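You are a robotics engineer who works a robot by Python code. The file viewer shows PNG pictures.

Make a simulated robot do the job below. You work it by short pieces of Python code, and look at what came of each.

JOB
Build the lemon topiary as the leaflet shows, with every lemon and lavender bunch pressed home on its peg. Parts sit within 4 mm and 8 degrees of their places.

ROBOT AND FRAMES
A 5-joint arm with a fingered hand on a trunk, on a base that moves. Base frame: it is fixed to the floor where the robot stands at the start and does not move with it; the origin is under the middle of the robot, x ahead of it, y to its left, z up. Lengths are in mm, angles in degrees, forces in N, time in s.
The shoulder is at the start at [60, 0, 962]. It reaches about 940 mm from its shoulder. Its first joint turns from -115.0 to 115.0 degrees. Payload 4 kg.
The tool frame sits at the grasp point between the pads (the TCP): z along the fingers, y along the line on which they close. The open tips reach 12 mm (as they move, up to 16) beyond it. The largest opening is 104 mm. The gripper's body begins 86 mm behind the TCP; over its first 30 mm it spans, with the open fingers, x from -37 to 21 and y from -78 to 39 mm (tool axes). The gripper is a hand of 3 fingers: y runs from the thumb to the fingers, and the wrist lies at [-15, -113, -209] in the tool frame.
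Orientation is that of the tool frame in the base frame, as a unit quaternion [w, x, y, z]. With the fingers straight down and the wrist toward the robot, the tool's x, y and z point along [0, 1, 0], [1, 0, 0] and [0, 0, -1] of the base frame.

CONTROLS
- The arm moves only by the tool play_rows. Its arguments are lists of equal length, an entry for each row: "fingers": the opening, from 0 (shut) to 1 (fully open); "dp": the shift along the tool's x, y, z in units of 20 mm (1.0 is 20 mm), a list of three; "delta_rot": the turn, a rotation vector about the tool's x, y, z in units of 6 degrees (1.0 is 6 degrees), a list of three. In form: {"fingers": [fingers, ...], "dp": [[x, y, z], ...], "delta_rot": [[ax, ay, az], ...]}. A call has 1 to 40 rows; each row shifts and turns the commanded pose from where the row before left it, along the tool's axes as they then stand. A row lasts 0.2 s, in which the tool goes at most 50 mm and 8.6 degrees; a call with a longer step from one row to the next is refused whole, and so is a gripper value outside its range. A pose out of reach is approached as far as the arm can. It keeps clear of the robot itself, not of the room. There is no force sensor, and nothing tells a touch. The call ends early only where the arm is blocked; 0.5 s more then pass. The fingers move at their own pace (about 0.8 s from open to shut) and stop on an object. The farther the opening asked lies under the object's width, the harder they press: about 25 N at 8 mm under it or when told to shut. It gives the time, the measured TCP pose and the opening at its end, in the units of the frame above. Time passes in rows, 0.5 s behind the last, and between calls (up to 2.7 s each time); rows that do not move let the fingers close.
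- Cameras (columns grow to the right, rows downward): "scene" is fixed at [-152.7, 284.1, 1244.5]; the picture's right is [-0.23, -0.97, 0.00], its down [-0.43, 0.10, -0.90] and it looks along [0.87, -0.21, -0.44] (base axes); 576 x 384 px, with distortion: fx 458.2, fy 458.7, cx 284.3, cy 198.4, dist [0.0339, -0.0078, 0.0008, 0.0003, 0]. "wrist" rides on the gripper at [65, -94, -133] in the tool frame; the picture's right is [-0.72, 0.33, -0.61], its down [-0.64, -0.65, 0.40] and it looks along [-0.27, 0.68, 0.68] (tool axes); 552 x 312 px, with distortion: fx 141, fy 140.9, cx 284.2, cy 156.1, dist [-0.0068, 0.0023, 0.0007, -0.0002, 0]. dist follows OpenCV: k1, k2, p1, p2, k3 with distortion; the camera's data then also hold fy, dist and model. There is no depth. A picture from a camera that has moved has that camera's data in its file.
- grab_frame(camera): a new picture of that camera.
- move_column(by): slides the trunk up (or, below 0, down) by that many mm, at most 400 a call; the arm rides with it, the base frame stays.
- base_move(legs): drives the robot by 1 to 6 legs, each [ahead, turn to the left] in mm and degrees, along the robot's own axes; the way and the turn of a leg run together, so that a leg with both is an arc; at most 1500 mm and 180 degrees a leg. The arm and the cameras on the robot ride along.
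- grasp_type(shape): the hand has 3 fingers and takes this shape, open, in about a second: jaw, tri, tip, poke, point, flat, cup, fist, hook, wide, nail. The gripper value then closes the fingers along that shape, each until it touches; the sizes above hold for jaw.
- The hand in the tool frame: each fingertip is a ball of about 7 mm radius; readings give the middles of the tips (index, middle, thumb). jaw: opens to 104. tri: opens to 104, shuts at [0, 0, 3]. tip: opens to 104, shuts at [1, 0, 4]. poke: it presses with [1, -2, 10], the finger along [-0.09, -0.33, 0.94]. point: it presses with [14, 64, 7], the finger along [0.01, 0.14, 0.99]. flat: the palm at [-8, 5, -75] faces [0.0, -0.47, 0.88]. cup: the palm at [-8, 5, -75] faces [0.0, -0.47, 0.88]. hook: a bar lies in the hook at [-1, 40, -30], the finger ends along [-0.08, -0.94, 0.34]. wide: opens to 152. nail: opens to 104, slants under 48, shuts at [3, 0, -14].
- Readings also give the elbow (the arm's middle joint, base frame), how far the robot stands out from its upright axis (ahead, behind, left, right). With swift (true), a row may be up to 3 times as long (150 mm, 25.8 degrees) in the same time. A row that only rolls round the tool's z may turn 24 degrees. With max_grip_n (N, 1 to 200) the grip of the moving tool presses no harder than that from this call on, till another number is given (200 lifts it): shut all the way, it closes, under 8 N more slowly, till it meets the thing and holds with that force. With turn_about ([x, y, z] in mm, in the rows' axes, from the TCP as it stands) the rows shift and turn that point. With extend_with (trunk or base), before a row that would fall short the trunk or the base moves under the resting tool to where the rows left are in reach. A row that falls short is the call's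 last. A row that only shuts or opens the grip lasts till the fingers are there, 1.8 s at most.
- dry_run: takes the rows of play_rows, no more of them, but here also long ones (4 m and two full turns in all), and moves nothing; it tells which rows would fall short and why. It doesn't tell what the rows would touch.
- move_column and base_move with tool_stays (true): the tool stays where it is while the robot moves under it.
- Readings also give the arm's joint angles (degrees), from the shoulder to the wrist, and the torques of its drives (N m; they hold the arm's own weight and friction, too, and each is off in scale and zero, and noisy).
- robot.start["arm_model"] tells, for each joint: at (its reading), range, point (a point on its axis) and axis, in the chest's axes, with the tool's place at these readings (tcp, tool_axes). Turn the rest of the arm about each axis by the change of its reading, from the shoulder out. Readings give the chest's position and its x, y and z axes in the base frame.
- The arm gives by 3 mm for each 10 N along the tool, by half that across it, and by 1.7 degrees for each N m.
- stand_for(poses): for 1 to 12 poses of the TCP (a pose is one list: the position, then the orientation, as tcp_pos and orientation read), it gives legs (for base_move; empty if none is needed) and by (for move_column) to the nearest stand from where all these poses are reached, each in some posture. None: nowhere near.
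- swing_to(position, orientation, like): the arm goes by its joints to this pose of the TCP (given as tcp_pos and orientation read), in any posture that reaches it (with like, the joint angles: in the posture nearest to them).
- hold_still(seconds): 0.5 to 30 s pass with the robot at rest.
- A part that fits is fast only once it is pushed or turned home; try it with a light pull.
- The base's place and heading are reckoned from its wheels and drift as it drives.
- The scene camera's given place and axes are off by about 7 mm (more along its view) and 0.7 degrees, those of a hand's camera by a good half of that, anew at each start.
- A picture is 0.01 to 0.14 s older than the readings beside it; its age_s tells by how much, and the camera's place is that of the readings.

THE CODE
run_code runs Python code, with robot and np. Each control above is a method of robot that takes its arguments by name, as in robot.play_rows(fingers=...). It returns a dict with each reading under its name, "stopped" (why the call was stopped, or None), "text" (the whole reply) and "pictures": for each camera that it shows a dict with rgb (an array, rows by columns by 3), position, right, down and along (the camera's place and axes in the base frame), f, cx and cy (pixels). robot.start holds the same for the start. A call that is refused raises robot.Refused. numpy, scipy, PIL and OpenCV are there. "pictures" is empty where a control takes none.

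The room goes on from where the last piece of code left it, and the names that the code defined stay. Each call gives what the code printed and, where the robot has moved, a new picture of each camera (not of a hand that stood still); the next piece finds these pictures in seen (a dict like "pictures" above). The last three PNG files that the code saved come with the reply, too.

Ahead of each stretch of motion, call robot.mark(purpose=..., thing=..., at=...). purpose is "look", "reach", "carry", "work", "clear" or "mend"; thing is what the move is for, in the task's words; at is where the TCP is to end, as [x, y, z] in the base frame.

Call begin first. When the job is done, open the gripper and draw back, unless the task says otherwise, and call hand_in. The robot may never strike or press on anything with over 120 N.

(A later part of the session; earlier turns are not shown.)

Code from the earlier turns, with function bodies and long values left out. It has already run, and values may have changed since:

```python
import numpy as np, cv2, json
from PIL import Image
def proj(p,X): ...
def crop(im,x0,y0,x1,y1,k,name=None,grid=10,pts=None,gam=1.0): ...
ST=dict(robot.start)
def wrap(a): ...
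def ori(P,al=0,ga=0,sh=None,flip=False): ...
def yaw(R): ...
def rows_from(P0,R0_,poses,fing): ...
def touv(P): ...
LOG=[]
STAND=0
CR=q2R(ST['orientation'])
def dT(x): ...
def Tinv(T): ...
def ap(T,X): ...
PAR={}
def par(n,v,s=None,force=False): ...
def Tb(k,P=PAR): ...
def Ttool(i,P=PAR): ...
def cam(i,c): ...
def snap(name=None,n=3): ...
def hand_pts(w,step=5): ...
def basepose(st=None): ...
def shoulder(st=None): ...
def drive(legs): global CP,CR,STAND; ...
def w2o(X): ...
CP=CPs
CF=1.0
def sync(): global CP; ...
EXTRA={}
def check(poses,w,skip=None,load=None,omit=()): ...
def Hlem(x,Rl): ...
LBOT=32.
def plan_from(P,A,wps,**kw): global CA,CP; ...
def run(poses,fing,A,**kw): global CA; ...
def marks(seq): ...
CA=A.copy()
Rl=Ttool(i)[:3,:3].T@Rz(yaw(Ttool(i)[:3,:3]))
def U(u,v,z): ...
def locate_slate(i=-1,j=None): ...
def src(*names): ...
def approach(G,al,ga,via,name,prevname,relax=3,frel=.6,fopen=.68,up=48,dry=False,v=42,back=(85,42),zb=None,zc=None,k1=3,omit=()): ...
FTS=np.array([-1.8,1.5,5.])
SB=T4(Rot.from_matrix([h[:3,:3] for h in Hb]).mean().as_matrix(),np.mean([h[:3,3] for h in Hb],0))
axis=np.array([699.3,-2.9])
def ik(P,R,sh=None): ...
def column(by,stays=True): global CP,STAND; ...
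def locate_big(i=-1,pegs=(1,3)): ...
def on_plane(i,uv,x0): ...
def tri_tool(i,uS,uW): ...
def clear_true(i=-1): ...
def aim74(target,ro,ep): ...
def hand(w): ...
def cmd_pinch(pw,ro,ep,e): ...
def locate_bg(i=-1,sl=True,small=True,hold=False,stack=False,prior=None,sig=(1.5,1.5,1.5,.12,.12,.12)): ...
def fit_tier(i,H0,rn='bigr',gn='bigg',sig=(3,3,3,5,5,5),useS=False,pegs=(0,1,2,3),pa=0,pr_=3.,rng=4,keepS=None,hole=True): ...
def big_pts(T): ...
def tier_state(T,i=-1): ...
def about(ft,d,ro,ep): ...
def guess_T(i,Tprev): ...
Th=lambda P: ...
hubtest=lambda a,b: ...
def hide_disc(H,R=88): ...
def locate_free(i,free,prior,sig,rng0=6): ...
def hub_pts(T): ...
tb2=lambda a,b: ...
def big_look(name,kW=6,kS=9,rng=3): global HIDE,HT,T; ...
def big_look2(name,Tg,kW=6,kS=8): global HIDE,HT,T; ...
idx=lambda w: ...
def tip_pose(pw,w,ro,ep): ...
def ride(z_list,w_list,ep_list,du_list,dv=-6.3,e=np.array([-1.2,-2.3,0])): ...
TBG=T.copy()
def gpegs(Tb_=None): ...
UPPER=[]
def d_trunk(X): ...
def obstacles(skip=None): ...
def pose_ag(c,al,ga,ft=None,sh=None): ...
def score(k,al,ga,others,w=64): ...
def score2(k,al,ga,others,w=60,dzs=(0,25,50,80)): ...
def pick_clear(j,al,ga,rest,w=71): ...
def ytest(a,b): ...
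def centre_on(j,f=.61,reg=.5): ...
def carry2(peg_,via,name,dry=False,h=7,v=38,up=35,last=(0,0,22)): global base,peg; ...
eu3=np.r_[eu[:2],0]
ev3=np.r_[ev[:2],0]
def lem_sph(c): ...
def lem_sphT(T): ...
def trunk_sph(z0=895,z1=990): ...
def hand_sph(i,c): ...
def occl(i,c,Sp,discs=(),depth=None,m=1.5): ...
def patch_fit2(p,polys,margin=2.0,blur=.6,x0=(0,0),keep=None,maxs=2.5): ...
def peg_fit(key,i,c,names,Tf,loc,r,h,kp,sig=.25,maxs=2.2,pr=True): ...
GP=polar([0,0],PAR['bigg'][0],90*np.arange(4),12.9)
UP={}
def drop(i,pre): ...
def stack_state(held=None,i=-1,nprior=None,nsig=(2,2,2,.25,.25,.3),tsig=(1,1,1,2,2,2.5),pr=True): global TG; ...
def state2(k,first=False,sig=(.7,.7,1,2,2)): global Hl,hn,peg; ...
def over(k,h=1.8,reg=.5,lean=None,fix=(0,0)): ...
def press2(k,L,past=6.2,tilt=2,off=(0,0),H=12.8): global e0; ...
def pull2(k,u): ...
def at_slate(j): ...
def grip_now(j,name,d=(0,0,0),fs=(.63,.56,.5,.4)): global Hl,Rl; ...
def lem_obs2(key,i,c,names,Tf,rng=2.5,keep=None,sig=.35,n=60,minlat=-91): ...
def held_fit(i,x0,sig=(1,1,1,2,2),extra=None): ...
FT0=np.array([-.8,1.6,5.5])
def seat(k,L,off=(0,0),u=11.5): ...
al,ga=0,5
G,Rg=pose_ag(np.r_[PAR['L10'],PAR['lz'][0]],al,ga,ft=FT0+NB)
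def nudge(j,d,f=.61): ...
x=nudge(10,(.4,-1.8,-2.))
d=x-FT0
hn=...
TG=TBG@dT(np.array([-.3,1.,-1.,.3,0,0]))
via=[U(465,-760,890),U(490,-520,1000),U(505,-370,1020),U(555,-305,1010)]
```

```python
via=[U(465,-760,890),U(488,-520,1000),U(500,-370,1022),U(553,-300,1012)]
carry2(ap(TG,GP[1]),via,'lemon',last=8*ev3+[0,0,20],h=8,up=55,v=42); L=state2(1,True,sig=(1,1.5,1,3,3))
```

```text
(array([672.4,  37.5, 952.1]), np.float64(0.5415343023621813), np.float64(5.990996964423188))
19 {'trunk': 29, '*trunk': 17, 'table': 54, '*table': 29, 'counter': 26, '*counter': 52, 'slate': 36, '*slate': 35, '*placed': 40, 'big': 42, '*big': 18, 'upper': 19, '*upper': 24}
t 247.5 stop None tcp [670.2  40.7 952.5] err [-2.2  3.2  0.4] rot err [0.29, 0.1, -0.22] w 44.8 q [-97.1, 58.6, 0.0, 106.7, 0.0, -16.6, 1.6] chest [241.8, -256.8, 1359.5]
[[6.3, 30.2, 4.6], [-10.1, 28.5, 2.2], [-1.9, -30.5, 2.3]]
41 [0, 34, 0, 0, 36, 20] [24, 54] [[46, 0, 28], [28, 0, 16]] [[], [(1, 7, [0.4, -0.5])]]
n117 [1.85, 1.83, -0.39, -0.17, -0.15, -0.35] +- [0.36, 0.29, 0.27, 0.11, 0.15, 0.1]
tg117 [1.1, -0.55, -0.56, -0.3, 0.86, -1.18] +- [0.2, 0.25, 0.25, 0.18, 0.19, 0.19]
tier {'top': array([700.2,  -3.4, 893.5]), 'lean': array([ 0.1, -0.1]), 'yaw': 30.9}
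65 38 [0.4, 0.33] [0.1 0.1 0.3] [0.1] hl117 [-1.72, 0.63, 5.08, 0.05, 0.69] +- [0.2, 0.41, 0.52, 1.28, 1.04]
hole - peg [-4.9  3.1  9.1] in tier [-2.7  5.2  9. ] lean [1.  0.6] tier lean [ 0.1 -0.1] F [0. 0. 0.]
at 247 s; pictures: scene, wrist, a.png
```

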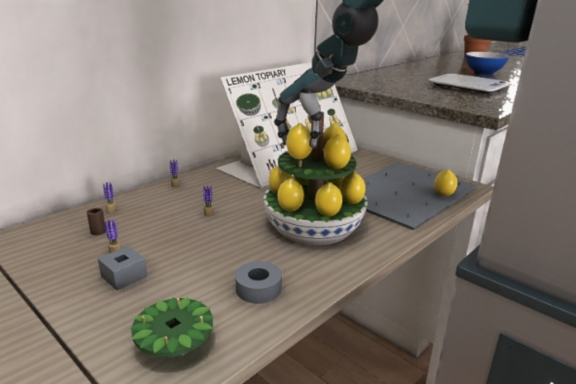

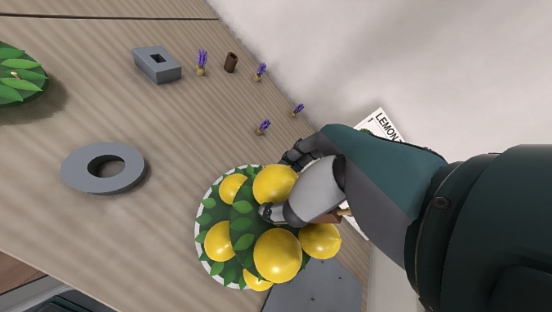

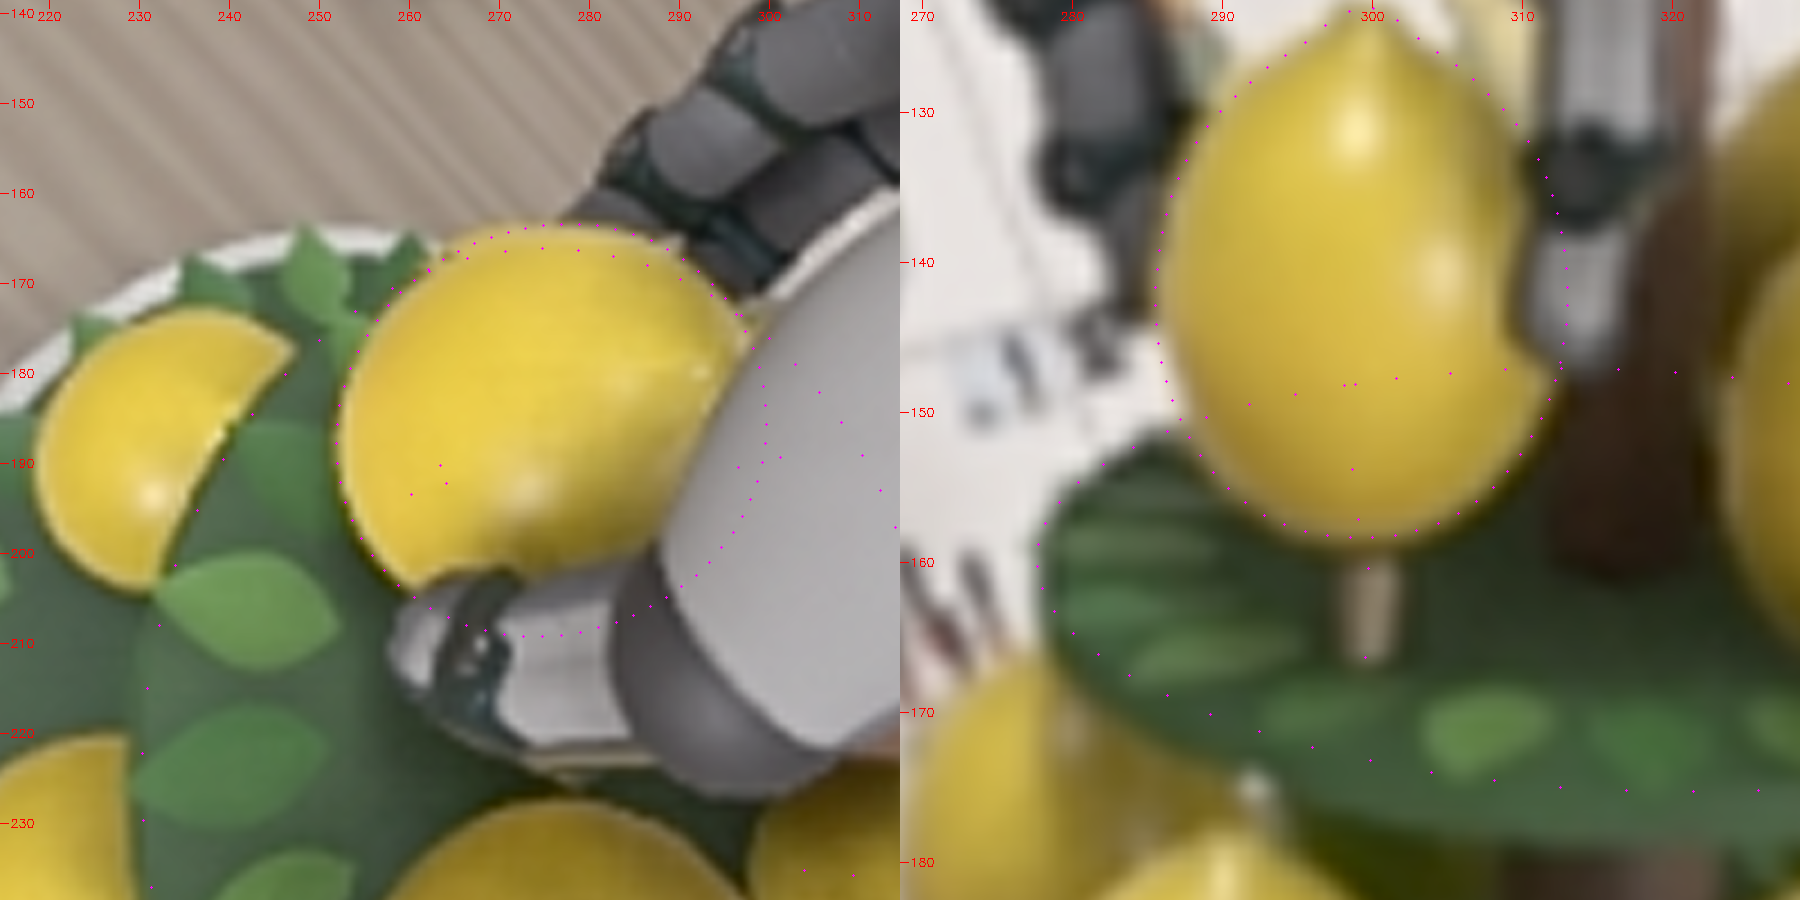

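```python
L=over(1,reg=.3,fix=(0,-.3))
```

```text
shift [ 4.3 -2.4 -7.3] [0. 0.]
t 248.4 stop None tcp [676.2  36.9 943.3] err [-0.5  1.8 -1.6] rot err [0.32, -0.07, -0.23] w 44.8 q [-96.4, 59.9, 0.0, 105.6, 0.0, -16.8, 1.5] chest [241.8, -256.6, 1359.5]
43 [0, 33, 0, 0, 36, 19] [24, 55] [[45, 0, 28], [28, 9, 16]] [[], [(1, 5, [0.2, -0.2])]]
n118 [2.02, 0.05, 0.11, -0.15, -0.14, -0.33] +- [0.2, 0.18, 0.25, 0.07, 0.08, 0.07]
tg118 [0.0, 0.11, 0.01, 0.05, -0.04, 0.05] +- [0.16, 0.19, 0.2, 0.17, 0.17, 0.18]
tier {'top': array([700.2,  -3.3, 893.5]), 'lean': array([ 0.1, -0.1]), 'yaw': 31.0}
57 31 [0.12, 0.28] [0.1 0.4 0.1] [-0.] hl118 [-2.02, 0.57, 5.12, 1.05, 1.23] +- [0.15, 0.28, 0.38, 1.13, 0.91]
hole - peg [-0.8 -1.   0.6] in tier [-1.2 -0.4  0.6] lean [2.  0.2] tier lean [ 0.1 -0.1] F [-0.3 -0.2  0.6]
at 248 s; pictures: scene, wrist, a.png
```

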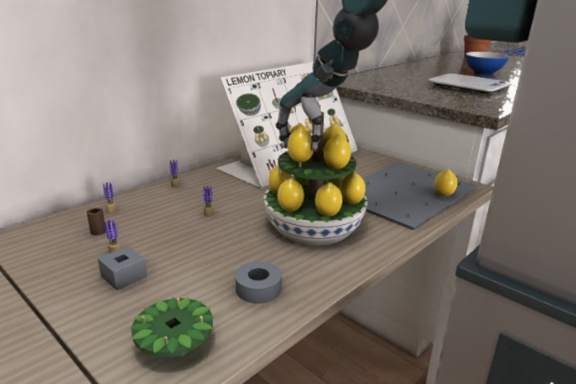

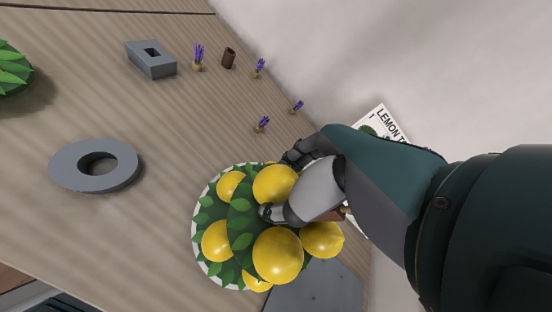

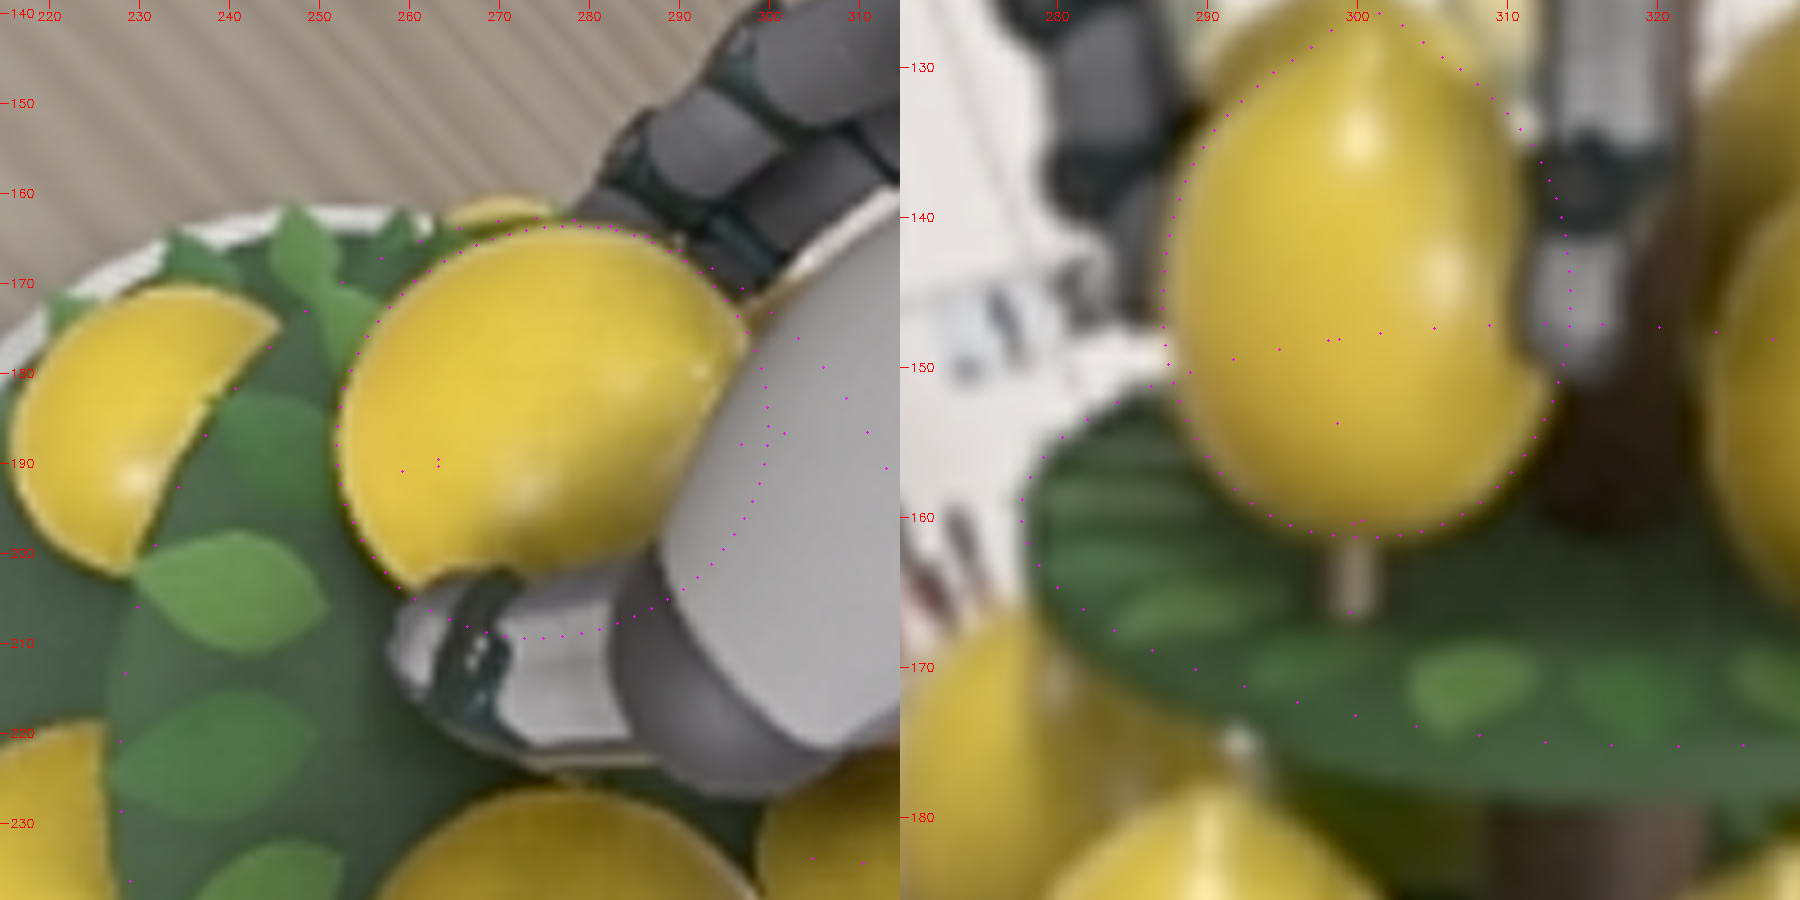

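```python
L=seat(1,L,off=(.3,.8))
```

```text
t 249.4 stop None tcp [677.9  36.9 938.7] err [0.9 1.  0.4] rot err [0.22, -0.02, -0.36] w 44.9 q [-96.3, 60.9, 0.0, 104.7, 0.0, -16.9, 1.4] chest [242.0, -256.6, 1359.5]
49 [0, 34, 0, 0, 36, 18] [24, 52] [[42, 0, 28], [28, 9, 16]] [[], []]
n119 [2.01, -0.35, 1.2, -0.12, -0.15, -0.35] +- [0.19, 0.17, 0.24, 0.07, 0.08, 0.07]
tg119 [-0.01, -0.1, 0.1, 0.1, 0.06, -1.35] +- [0.16, 0.19, 0.21, 0.17, 0.18, 0.18]
tier {'top': array([700.2,  -3.4, 893.6]), 'lean': array([ 0.2, -0.2]), 'yaw': 29.6}
59 29 [0.12, 0.18] [0.1 0.3 0.1] [0.] hl119 [-1.79, 0.58, 5.12, 2.44, 1.63] +- [0.14, 0.29, 0.39, 1.14, 0.94]
hole - peg [-1.  -0.6 -5.6] in tier [-1.1 -0.  -5.6] lean [ 3.1 -0.6] tier lean [ 0.2 -0.2] F [ 0.1 -1.4  1.2]
t 250.9 stop None tcp [676.8  39.7 928.1] err [-0.2  3.8  5.3] rot err [0.43, -0.12, -0.28] w 44.8 q [-96.5, 62.9, 0.0, 103.2, 0.0, -17.3, 1.6] chest [240.7, -257.0, 1360.2]
48 [0, 33, 0, 0, 35, 18] [21, 46] [[38, 0, 27], [30, 6, 18]] [[], []]
n120 [1.49, 0.15, 1.12, -0.13, -0.17, -0.36] +- [0.18, 0.16, 0.23, 0.07, 0.08, 0.07]
tg120 [-0.34, 1.22, 0.21, -2.04, -0.5, -1.09] +- [0.16, 0.19, 0.22, 0.18, 0.2, 0.17]
tier {'top': array([699.3,  -2.5, 893.9]), 'lean': array([-1.2,  1.3]), 'yaw': 28.5}
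61 29 [0.2, 0.22] [ 0.3 -0.2  0.9] [0.1] hl120 [-0.49, 0.44, 3.87, 1.99, 1.12] +- [0.19, 0.43, 0.58, 1.24, 1.23]
hole - peg [ -1.1   0.9 -13.6] in tier [ -0.7   1.8 -13.5] lean [ 2.4 -0.7] tier lean [-1.2  1.3] F [0.8 3.1 6.5]
give 4.8
t 252.0 stop None tcp [678.   36.9 934.4] err [1.  1.  0.1] rot err [0.27, 0.08, -0.23] w 44.2 q [-96.4, 61.7, 0.0, 104.2, 0.0, -17.2, 1.5] chest [241.4, -256.6, 1360.8]
47 [0, 35, 0, 0, 36, 18] [24, 52] [[43, 0, 27], [27, 8, 15]] [[], []]
n121 [2.43, -0.03, 1.11, -0.15, -0.17, -0.34] +- [0.19, 0.17, 0.23, 0.07, 0.08, 0.07]
tg121 [0.49, -1.54, 0.79, 3.76, 0.25, 1.62] +- [0.16, 0.18, 0.21, 0.18, 0.18, 0.18]
tier {'top': array([700.4,  -3.6, 894.7]), 'lean': array([ 0.8, -1.8]), 'yaw': 30.1}
67 29 [0.16, 0.22] [0.2 0.3 0.4] [0.] hl121 [-1.94, 0.07, 4.6, 2.4, 0.18] +- [0.21, 0.45, 0.61, 1.22, 1.26]
hole - peg [ -0.9   0.3 -13.2] in tier [ -0.7   0.2 -13.2] lean [ 2.1 -1.5] tier lean [ 0.8 -1.8] F [-1.3 -2.7 -0.4]
give -0.4
at 252 s; pictures: scene, wrist, b.png, a.png
```

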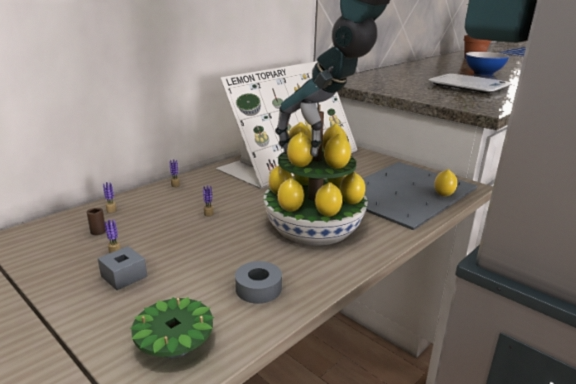

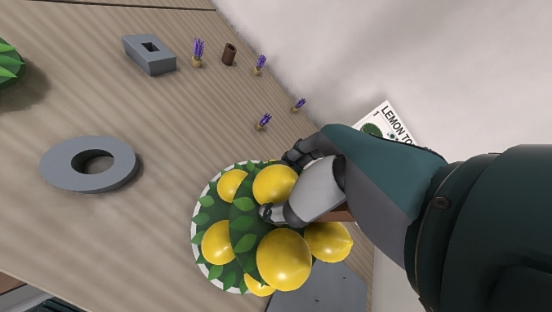

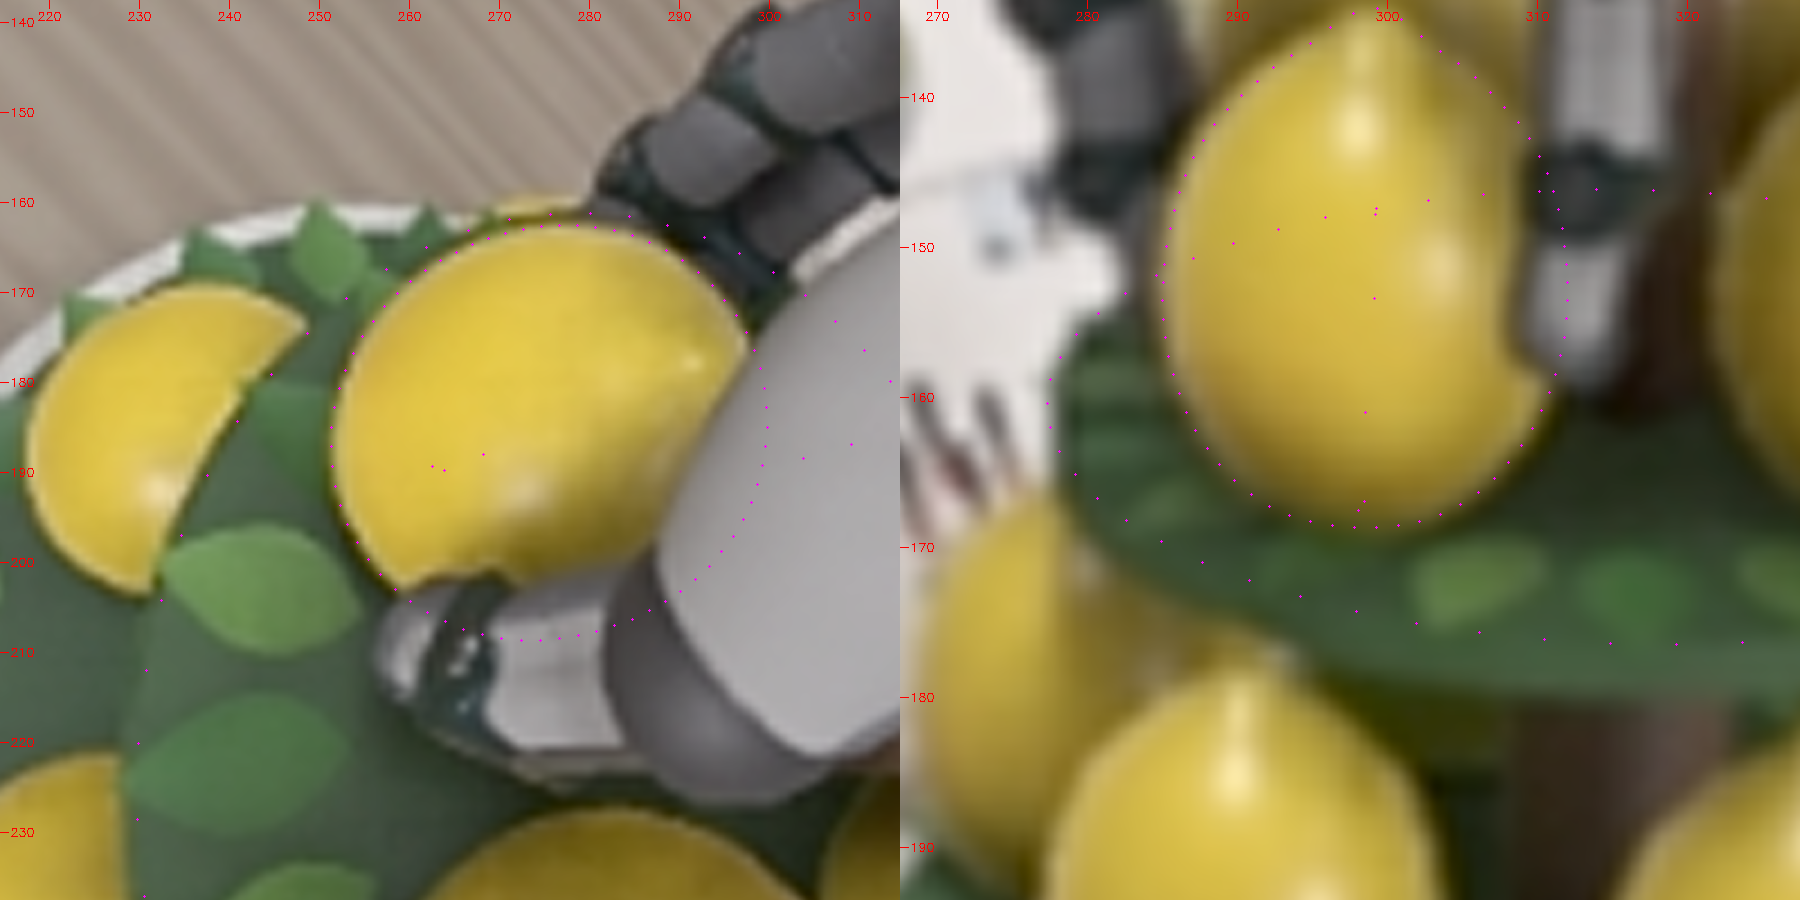

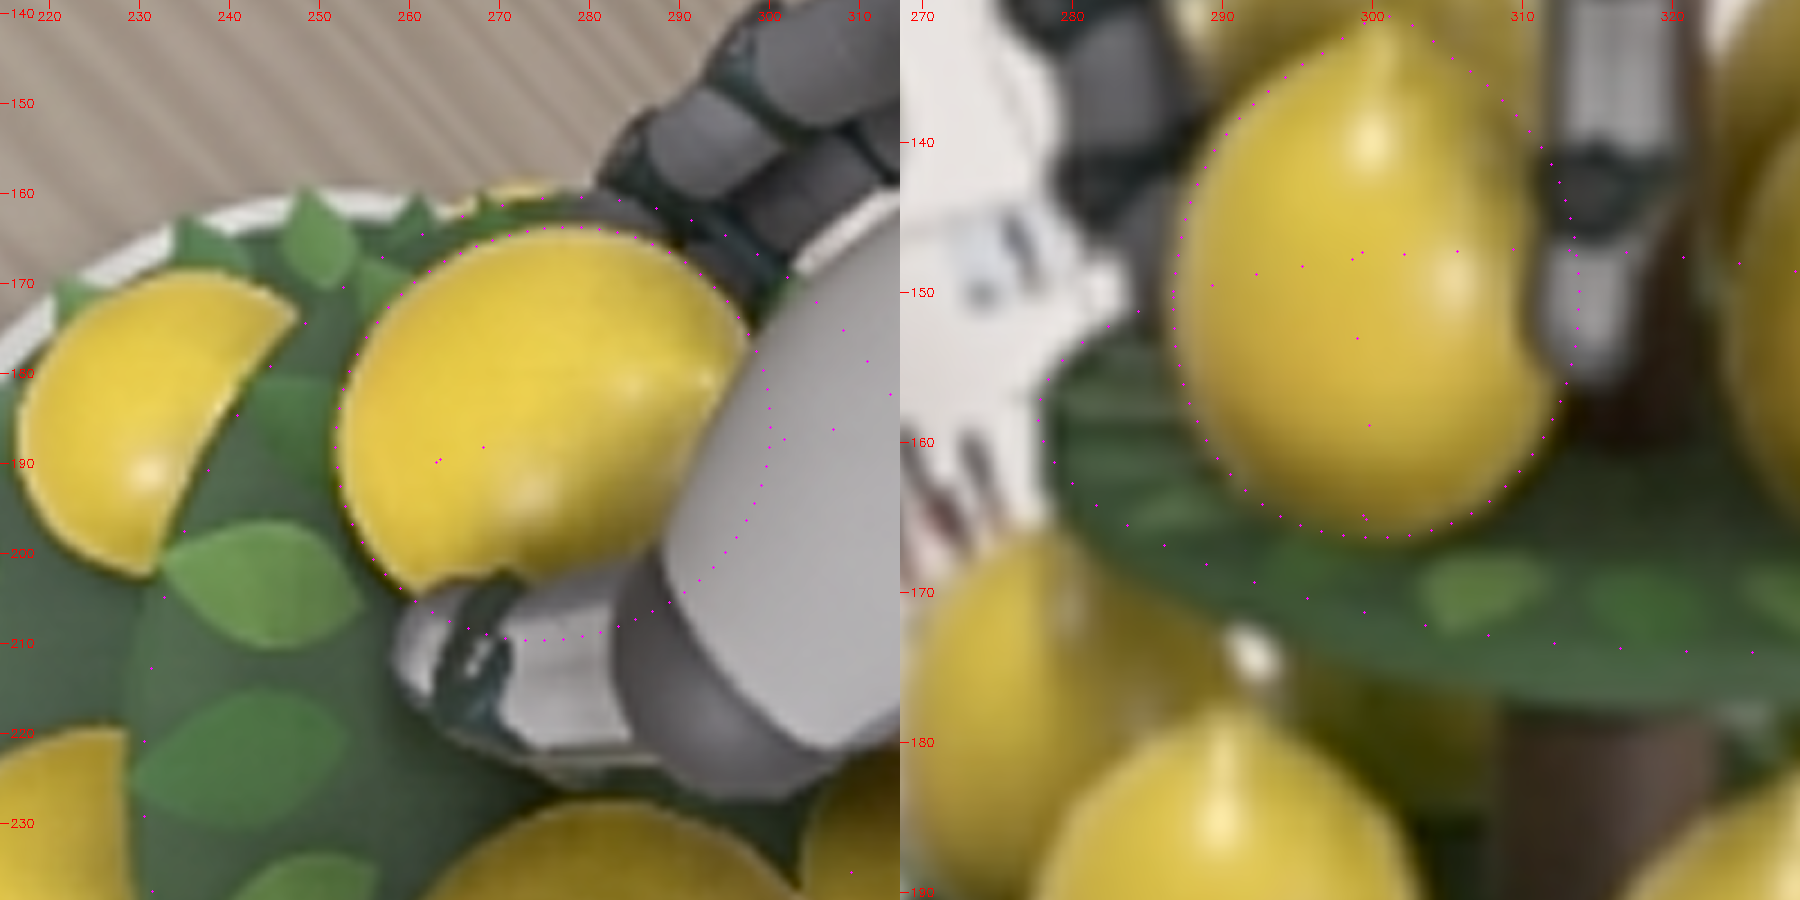

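```python
UP[1]=GP[1]+[0,0,LBOT-12.8]; UPPER.append(ap(TBG,UP[1]))
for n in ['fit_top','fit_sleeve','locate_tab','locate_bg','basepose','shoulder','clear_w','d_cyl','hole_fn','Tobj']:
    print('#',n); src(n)
print(FTS,SB,PAR['slB'],PAR['slgg'],[ (k,PAR[k]) for k in PAR if k.startswith('lav')],PAR['sml'],PAR['tk'],PAR['tkw'])
print(ST['text'])
print([(i,d.get('name')) for i,d in enumerate(LOG) if 62<=i<=75])
```

```text
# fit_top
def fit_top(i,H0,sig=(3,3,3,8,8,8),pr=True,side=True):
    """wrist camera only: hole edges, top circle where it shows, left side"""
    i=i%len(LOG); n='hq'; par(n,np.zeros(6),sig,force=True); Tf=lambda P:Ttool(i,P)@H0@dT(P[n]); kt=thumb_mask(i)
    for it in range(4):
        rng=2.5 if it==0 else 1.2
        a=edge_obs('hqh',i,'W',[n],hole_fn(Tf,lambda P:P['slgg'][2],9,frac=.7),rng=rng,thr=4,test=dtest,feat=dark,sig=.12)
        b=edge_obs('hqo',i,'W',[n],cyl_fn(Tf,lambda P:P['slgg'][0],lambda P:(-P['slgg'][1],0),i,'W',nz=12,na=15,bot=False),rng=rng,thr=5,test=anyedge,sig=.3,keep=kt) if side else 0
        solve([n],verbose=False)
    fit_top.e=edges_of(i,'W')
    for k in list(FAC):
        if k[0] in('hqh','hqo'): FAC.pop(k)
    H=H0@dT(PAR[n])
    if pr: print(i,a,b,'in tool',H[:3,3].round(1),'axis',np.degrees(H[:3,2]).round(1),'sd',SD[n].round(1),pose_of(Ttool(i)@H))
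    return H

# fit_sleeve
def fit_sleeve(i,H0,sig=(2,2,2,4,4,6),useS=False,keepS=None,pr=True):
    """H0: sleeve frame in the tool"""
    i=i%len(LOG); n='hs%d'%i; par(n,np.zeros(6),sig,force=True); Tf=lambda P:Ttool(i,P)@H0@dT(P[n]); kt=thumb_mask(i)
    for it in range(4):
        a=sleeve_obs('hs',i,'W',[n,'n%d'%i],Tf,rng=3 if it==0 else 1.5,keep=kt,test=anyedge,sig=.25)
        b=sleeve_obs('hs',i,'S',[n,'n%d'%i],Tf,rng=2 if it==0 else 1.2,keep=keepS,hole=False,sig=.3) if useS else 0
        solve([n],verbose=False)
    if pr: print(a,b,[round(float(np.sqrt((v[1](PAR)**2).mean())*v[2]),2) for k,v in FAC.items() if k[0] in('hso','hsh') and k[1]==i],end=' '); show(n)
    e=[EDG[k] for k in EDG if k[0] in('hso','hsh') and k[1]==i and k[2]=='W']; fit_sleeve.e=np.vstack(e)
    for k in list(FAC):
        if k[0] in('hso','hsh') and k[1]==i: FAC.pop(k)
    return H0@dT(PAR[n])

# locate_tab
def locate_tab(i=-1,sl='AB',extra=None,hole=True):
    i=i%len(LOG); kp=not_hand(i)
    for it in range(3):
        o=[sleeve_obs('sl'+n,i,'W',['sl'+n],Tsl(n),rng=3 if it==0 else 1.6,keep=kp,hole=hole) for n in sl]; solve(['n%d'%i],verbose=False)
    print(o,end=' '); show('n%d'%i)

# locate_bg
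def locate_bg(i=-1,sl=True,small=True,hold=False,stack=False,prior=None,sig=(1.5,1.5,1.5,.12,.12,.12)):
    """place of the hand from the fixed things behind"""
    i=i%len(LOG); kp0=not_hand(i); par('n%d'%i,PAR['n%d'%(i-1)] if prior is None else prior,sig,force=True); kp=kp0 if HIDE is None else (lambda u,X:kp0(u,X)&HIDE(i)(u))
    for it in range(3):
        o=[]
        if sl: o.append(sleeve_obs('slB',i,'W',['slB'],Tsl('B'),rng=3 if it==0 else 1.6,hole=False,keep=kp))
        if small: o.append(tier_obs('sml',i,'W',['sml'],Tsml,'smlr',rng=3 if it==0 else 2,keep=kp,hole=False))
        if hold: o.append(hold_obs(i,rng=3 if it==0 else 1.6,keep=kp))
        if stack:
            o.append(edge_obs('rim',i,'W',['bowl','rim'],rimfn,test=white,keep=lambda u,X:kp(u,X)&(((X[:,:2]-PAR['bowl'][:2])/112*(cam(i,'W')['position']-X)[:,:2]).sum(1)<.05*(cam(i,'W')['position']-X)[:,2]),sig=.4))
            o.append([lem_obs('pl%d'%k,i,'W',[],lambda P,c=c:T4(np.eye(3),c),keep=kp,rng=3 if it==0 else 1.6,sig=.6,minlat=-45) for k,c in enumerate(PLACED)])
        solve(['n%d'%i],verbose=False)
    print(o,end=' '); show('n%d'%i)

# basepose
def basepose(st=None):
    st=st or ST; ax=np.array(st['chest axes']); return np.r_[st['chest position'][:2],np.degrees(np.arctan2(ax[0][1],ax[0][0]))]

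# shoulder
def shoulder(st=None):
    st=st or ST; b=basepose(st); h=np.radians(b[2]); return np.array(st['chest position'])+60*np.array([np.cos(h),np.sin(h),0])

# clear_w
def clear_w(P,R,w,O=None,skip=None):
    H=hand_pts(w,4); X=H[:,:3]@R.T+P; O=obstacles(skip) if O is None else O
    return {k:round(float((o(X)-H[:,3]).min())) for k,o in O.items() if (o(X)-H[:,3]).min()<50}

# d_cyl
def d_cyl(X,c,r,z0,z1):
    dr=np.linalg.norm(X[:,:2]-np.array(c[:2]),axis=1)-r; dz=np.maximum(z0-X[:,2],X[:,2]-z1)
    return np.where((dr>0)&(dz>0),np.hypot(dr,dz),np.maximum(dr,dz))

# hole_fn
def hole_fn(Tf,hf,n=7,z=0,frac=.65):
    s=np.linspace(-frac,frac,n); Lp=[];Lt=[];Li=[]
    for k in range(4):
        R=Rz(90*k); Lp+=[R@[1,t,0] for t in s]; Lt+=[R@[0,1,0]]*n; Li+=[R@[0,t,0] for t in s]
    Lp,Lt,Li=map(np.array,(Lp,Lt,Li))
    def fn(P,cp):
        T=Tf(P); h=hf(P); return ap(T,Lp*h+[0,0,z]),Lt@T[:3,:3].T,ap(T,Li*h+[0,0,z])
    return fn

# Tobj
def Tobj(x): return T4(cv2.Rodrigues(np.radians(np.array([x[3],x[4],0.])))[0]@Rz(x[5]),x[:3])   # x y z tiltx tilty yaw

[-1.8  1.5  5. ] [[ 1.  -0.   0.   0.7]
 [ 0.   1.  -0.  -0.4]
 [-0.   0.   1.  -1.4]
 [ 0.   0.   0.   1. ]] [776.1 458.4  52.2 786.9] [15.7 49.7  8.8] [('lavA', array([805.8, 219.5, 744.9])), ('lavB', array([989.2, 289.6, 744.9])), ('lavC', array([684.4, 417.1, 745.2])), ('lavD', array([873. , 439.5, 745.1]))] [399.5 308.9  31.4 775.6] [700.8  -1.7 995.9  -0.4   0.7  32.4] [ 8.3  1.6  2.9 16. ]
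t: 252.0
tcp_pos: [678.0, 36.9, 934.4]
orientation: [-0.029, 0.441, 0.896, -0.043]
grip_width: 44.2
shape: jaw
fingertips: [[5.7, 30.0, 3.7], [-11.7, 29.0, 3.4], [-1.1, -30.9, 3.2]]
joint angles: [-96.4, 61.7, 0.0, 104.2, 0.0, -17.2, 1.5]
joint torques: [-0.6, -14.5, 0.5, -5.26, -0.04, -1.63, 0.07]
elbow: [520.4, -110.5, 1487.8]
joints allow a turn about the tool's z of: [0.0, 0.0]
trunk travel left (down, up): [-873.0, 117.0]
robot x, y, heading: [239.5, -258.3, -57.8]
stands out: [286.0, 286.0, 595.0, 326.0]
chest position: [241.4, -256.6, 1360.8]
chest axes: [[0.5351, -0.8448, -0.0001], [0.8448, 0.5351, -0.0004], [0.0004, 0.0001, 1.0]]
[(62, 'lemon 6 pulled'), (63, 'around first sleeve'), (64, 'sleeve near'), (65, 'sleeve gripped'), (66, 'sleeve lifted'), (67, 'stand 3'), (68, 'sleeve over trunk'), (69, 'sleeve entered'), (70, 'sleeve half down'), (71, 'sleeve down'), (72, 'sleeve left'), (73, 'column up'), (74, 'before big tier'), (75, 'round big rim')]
at 252 s; pictures: none, as the robot has not moved
```

```python
hdg=np.radians(basepose()[2]); fw=np.array([np.cos(hdg),np.sin(hdg),0])
def SH(d,z): s=shoulder()+d*fw; s[2]=z; return s
cB=np.r_[PAR['slB'][:2],PAR['slB'][3]]
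for al in (0,15,25,32,40,-25,-32):
    Pp,Rp=pose_ag(cB-[0,0,13],al,0,ft=FTS,sh=SH(-225,1030)); yp=yaw(Tb(STAND)[:3,:3]@Rp)
    best=min(np.arange(-260,50,5),key=lambda d:abs(wrap(yaw(Tb(STAND)[:3,:3]@pose_ag(np.r_[axis,950],al,0,ft=FTS,sh=SH(d,1030))[1])-yp+20.6+3*np.sign(al))))
    row=[]
    for top in (945,950,955,960,965,970,975):
        P,R=pose_ag(np.r_[axis,top-13],al,0,ft=FTS,sh=SH(best,1030)); H=hand_pts(38,4); X=ap(Tb(STAND),H[:,:3]@R.T+P)
        row.append((round((EXTRA['upper'](X)-H[:,3]).min()),round((d_trunk(X)-H[:,3]).min())))
    print(al,'pick',ik(Pp,Rp,SH(-225,1030)),{k:v for k,v in check([(Pp,Rp)],52).items()},'place d',best,row)
```

```text
0 pick {'q1': 99, 'q2': 87, 'q4': 12, 'q6': 44, 'r': 733, 'd': 734} {'table': 29, 'lavC': 35, 'lavD': 47, 'slB': 9} place d -115 [(-12, 5), (-9, 8), (-6, 8), (-3, 8), (0, 8), (3, 8), (6, 8)]
15 pick {'q1': 98, 'q2': 88, 'q4': 12, 'q6': 40, 'r': 716, 'd': 718} {'table': 27, 'lavC': 32, 'lavD': 27, 'slB': 9} place d -140 [(-5, 5), (-4, 6), (-2, 8), (0, 8), (2, 8), (5, 8), (8, 8)]
25 pick {'q1': 98, 'q2': 89, 'q4': 12, 'q6': 35, 'r': 697, 'd': 700} {'table': 26, 'lavC': 29, 'lavD': 22, 'slB': 9} place d -140 [(-9, 8), (-7, 8), (-5, 8), (-2, 8), (1, 8), (4, 8), (8, 8)]
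32 pick {'q1': 98, 'q2': 80, 'q4': 34, 'q6': 19, 'r': 681, 'd': 686} {'table': 24, 'lavC': 26, 'lavD': 23, 'slB': 9} place d -135 [(-14, 7), (-11, 7), (-9, 7), (-6, 7), (-3, 7), (1, 7), (4, 7)]
40 pick {'q1': 98, 'q2': 76, 'q4': 44, 'q6': 7, 'r': 663, 'd': 671} {'table': 23, 'lavC': 22, 'lavD': 27, 'slB': 9} place d -135 [(-20, 7), (-16, 7), (-13, 7), (-10, 7), (-7, 7), (-3, 7), (1, 7)]
-25 pick {'q1': 101, 'q2': 88, 'q4': 12, 'q6': 36, 'r': 709, 'd': 711} {'table': 26, 'lavC': 28, 'slB': 9} place d -100 [(-12, 7), (-9, 7), (-5, 7), (-2, 7), (1, 7), (4, 7), (7, 7)]
-32 pick {'q1': 101, 'q2': 88, 'q4': 14, 'q6': 30, 'r': 695, 'd': 698} {'table': 25, 'lavC': 22, 'slB': 9} place d -100 [(-12, 7), (-9, 7), (-6, 7), (-2, 7), (2, 7), (5, 7), (8, 7)]
at 252 s; pictures: none, as the robot has not moved
```

```python
for i in range(4,23):
    d=LOG[i]; print(i,d.get('name'),d['st'].get('shape'),d['st']['grip_width'],d['st']['fingertips'])
ims=[]
for i in (9,13,17):
    p=cam(i,'S'); q=proj(p,Ttool(i)[:3,3])[0]; ims.append(crop(p,int(q[0])-35,int(q[1])-55,int(q[0])+35,int(q[1])+25,8,gam=.7))
Image.fromarray(np.hstack(ims)).save('a.png')
Image.fromarray(np.hstack([crop(LOG[i]['W'],240,120,360,240,6,gam=.7) for i in (13,20,68)])).save('b.png')
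```

```text
4 at trunk jaw 37.2 [[6.4, 25.5, 4.0], [-11.4, 24.9, 4.1], [0.7, -26.5, 2.3]]
5 trunk gripped jaw 10.1 [[5.2, 3.1, 1.9], [-11.6, 13.5, 3.6], [0.1, -10.5, 0.8]]
6 tip open tip 90.8 [[1.1, 55.6, 2.7], [-8.7, -5.1, -43.5], [0.7, -54.2, 3.0]]
7 tip raised tip 65.4 [[0.1, 37.9, 4.5], [-9.2, -4.0, -47.4], [-0.1, -38.9, 2.6]]
8 tip closed tip 16.3 [[1.9, 12.4, 3.2], [-9.0, -4.3, -56.7], [-0.4, -12.9, 1.6]]
9 trunk lifted tip 15.9 [[1.9, 12.4, 3.2], [-9.3, -3.2, -58.0], [-0.4, -12.9, 1.6]]
10 turned tip 15.7 [[1.9, 12.4, 3.2], [-9.3, -3.2, -58.0], [2.6, -13.1, 2.2]]
11 swung left tip 15.5 [[1.9, 12.4, 3.2], [-9.3, -3.2, -58.0], [2.6, -13.1, 2.2]]
12 at bowl tip 15.5 [[1.9, 12.4, 3.2], [-9.3, -3.2, -58.0], [2.6, -13.1, 2.2]]
13 foot over socket tip 15.5 [[1.9, 12.4, 3.2], [-9.3, -3.2, -58.0], [2.6, -13.1, 2.2]]
14 foot 2 tip 15.5 [[1.9, 12.4, 3.2], [-9.3, -3.2, -58.0], [2.6, -13.1, 2.2]]
15 foot in tip 15.5 [[1.9, 12.4, 3.2], [-9.3, -3.2, -58.0], [2.6, -13.1, 2.2]]
16 52 deep tip 15.5 [[1.9, 12.4, 3.2], [-9.3, -3.2, -58.0], [1.8, -12.7, 1.7]]
17 trunk pressed tip 15.6 [[1.9, 12.4, 3.2], [-9.3, -3.2, -58.0], [1.8, -12.7, 1.7]]
18 trunk pulled tip 15.5 [[1.9, 12.4, 3.2], [-9.3, -3.2, -58.0], [1.8, -12.7, 1.7]]
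19 trunk pressed 2 tip 14.5 [[1.6, 9.1, 2.1], [-8.8, -3.1, -59.3], [3.1, -12.2, 1.7]]
20 trunk set jaw 95.8 [[6.3, 59.3, 2.6], [-10.4, 54.4, 4.6], [-0.4, -58.9, 2.6]]
21 above lemon jaw 69.5 [[5.4, 41.6, 3.8], [-11.3, 43.3, 4.1], [-0.5, -43.3, 3.2]]
22 lemon gripped jaw 44.1 [[6.1, 30.0, 3.6], [-10.9, 30.5, 3.0], [-0.1, -27.8, 2.3]]
at 252 s; pictures: a.png
```

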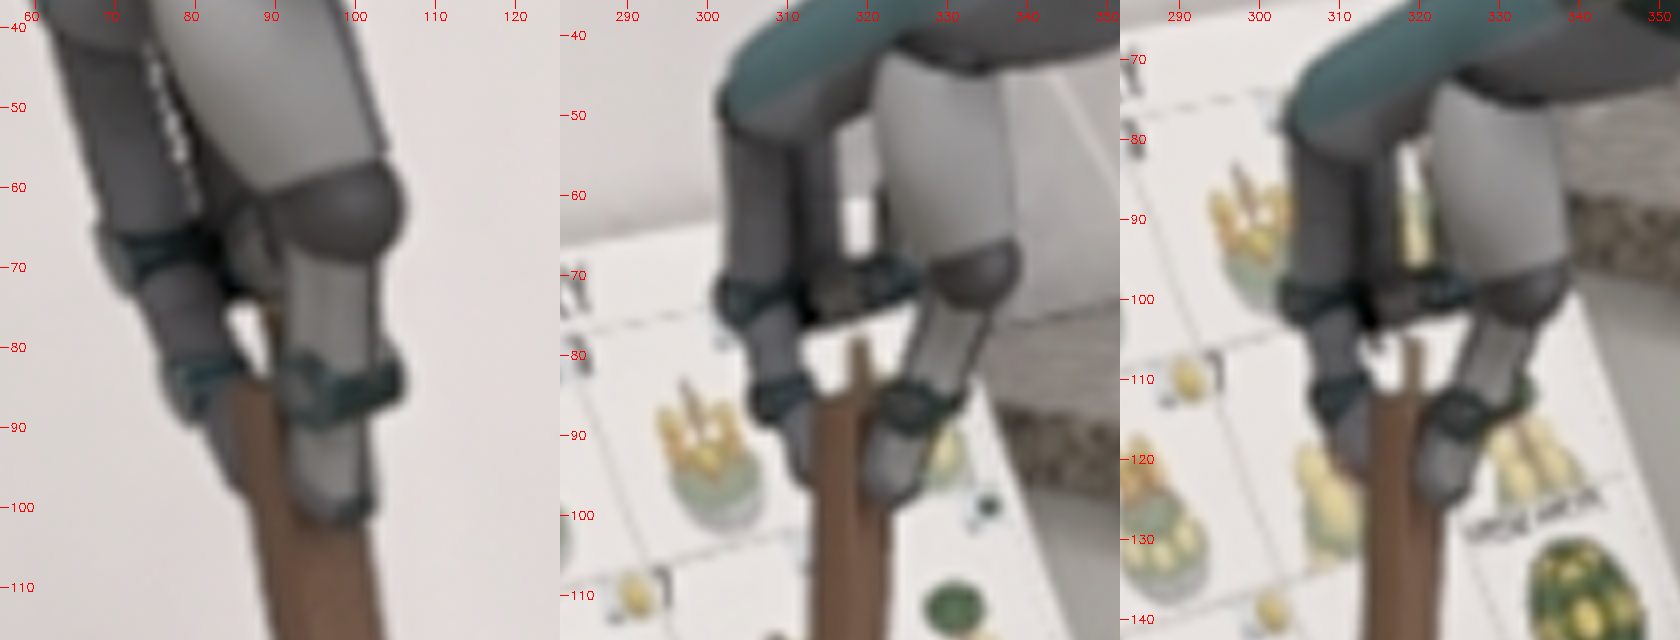

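```python
P=CP-[0,0,3]-1.2*eu3; R=ori(P,*CA); p1=[(P,R),(P,R)]
zc=np.array([0,0,1.])+.2*ev3; zc/=np.linalg.norm(zc)
p2,A=plan_from(P,CA,[(P+zc*50,*CA),(U(625,-295,1015),8,4),(U(690,-285,1010),20,2)],v=42)
print(len(p2),check(p2[:3],64),check(p2[3:],60),[ik(*p)['q1'] for p in p2])
fs=[.62]*3+[.5]*(len(p2)-3)
t=robot.dry_run(**rows_from(CP,CR,p1+p2,[.62]*len(p1+p2)))['text']; print(t[:150])
if t.startswith('every'):
    r=marks([(dict(purpose='clear',thing='lemon',at=p2[2][0].tolist()),p1+p2[:3],[.54,.62]+fs[:3]),(dict(purpose='reach',thing='second sleeve',at=w2o(cB-[0,0,8]).tolist()),p2[3:],fs[3:])]); CA[:]=A
    snap('four lemons on'); stack_state(None)
    i=len(LOG)-1; p=cam(i,'S'); crop(p,250,100,390,250,7,'a.png',gam=.8)
```

```text
7 {'trunk': 32, 'big': 41, 'upper': 8} {'upper': 50} [97, 98, 98, 98, 98, 97, 97]
every row is in reach
fingertips at the last pose, as now bent (base frame): [[767.0, 134.0, 1008.0], [770.0, 118.0, 1003.0], [709.0, 112.0, 1008.0]]
t 255.1 stop None tcp [ 741.3  120.7 1009.4] err [ 2.2  1.7 -0.6] rot err [0.36, -0.05, -0.17] w 51.6 q [-97.3, 58.4, 0.0, 95.3, 0.0, -13.5, 32.8] chest [241.1, -256.6, 1360.9]
26 [0, 32, 0, 17, 0, 0] [22, 55] [[0, 45, 13, 47], [32, 22, 16, 32]] [[], []]
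n122 [1.55, 0.05, 0.95, 0.08, -0.12, -0.27] +- [0.43, 0.56, 0.44, 0.16, 0.13, 0.16]
tg122 [0.11, 1.21, -1.28, -1.97, 0.33, -0.19] +- [0.27, 0.28, 0.23, 0.16, 0.18, 0.19]
tier {'top': array([699.9,  -2.5, 893.5]), 'lean': array([0.1, 0.1]), 'yaw': 30.0}
at 255 s; pictures: scene, wrist, a.png
```

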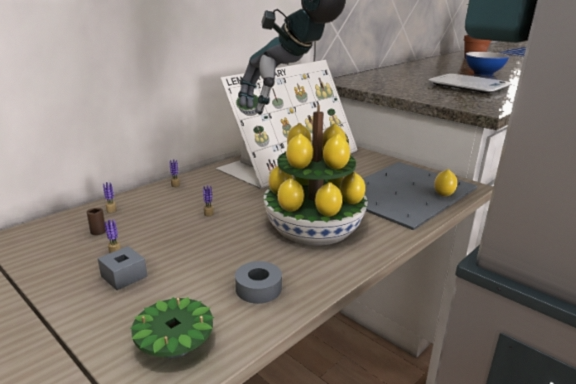

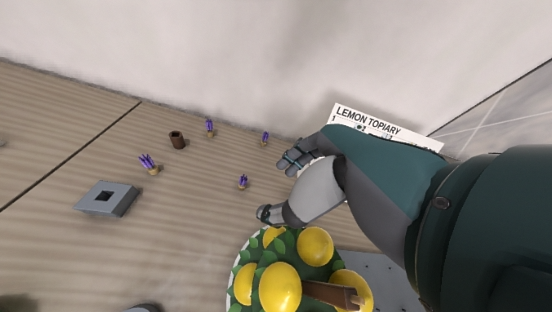

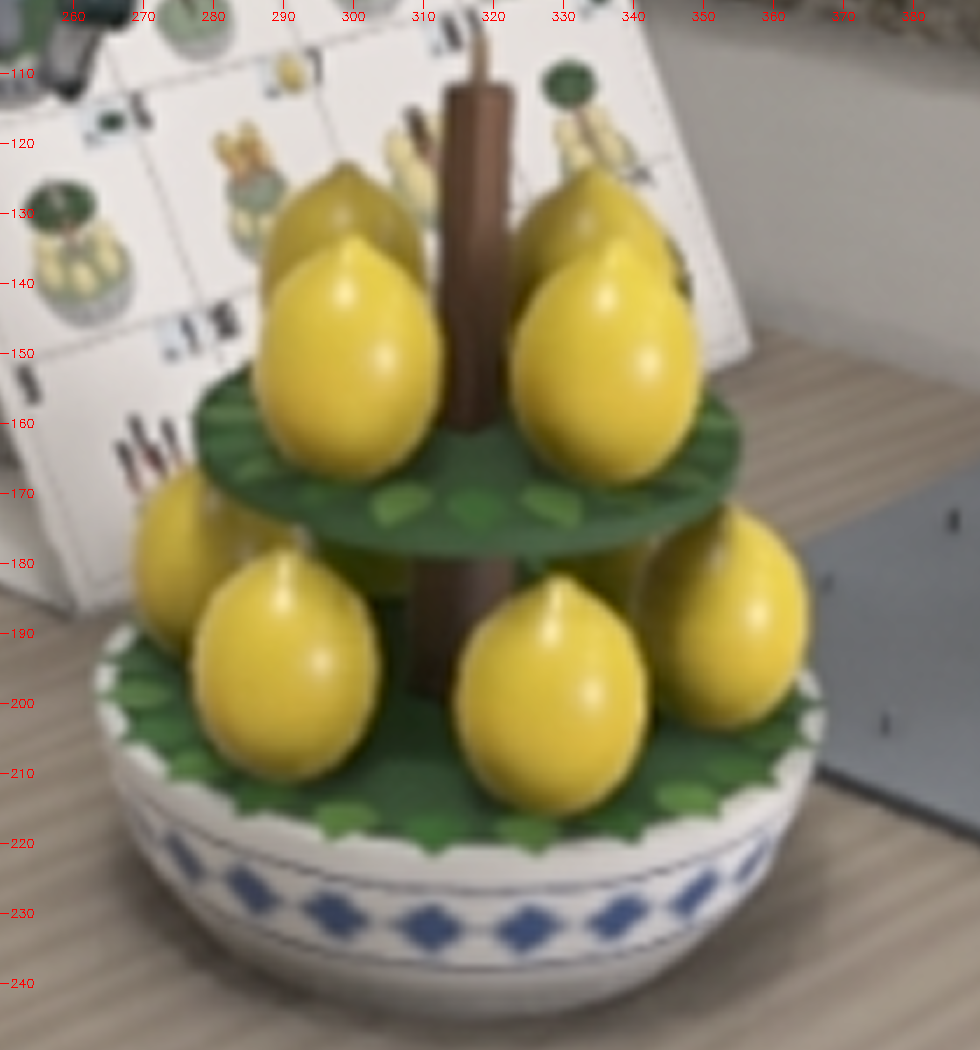

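```python
TGr=TG.copy(); UPPER[:]=[ap(TGr,q) for q in UP.values()]
r=drive([(-255,0)]); sync()
r=column(-360)
snap('stand 5'); i=len(LOG)-1; print(touv(shoulder()[:2]),shoulder())
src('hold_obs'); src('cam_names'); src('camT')
```

```text
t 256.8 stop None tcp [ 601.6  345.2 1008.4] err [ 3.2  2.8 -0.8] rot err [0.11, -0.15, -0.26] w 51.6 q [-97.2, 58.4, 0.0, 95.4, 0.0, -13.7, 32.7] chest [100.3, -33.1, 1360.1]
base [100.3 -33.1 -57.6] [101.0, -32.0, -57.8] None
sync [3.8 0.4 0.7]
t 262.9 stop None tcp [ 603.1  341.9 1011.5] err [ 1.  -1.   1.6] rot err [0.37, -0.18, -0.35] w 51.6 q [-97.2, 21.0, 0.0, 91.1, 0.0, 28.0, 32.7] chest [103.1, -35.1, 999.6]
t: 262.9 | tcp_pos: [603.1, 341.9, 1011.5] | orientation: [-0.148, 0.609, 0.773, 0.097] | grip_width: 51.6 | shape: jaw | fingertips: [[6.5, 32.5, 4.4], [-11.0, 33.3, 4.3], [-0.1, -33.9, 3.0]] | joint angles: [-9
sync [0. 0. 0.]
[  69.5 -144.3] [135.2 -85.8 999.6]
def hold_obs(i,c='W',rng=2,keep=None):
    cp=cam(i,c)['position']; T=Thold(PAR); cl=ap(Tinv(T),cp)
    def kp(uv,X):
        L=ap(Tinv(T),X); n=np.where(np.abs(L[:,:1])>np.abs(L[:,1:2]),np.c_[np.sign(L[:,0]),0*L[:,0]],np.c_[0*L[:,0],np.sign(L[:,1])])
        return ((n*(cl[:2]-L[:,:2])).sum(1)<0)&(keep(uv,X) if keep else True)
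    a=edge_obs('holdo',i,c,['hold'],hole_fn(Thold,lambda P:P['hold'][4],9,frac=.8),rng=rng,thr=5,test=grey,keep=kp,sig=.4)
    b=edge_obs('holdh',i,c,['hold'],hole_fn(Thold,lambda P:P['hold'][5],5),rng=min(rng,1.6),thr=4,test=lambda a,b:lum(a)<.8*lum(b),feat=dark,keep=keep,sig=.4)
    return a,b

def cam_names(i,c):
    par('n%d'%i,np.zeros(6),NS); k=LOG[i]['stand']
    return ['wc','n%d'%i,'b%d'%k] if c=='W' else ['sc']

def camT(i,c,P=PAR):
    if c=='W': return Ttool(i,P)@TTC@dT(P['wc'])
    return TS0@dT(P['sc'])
at 263 s; pictures: scene, wrist
```

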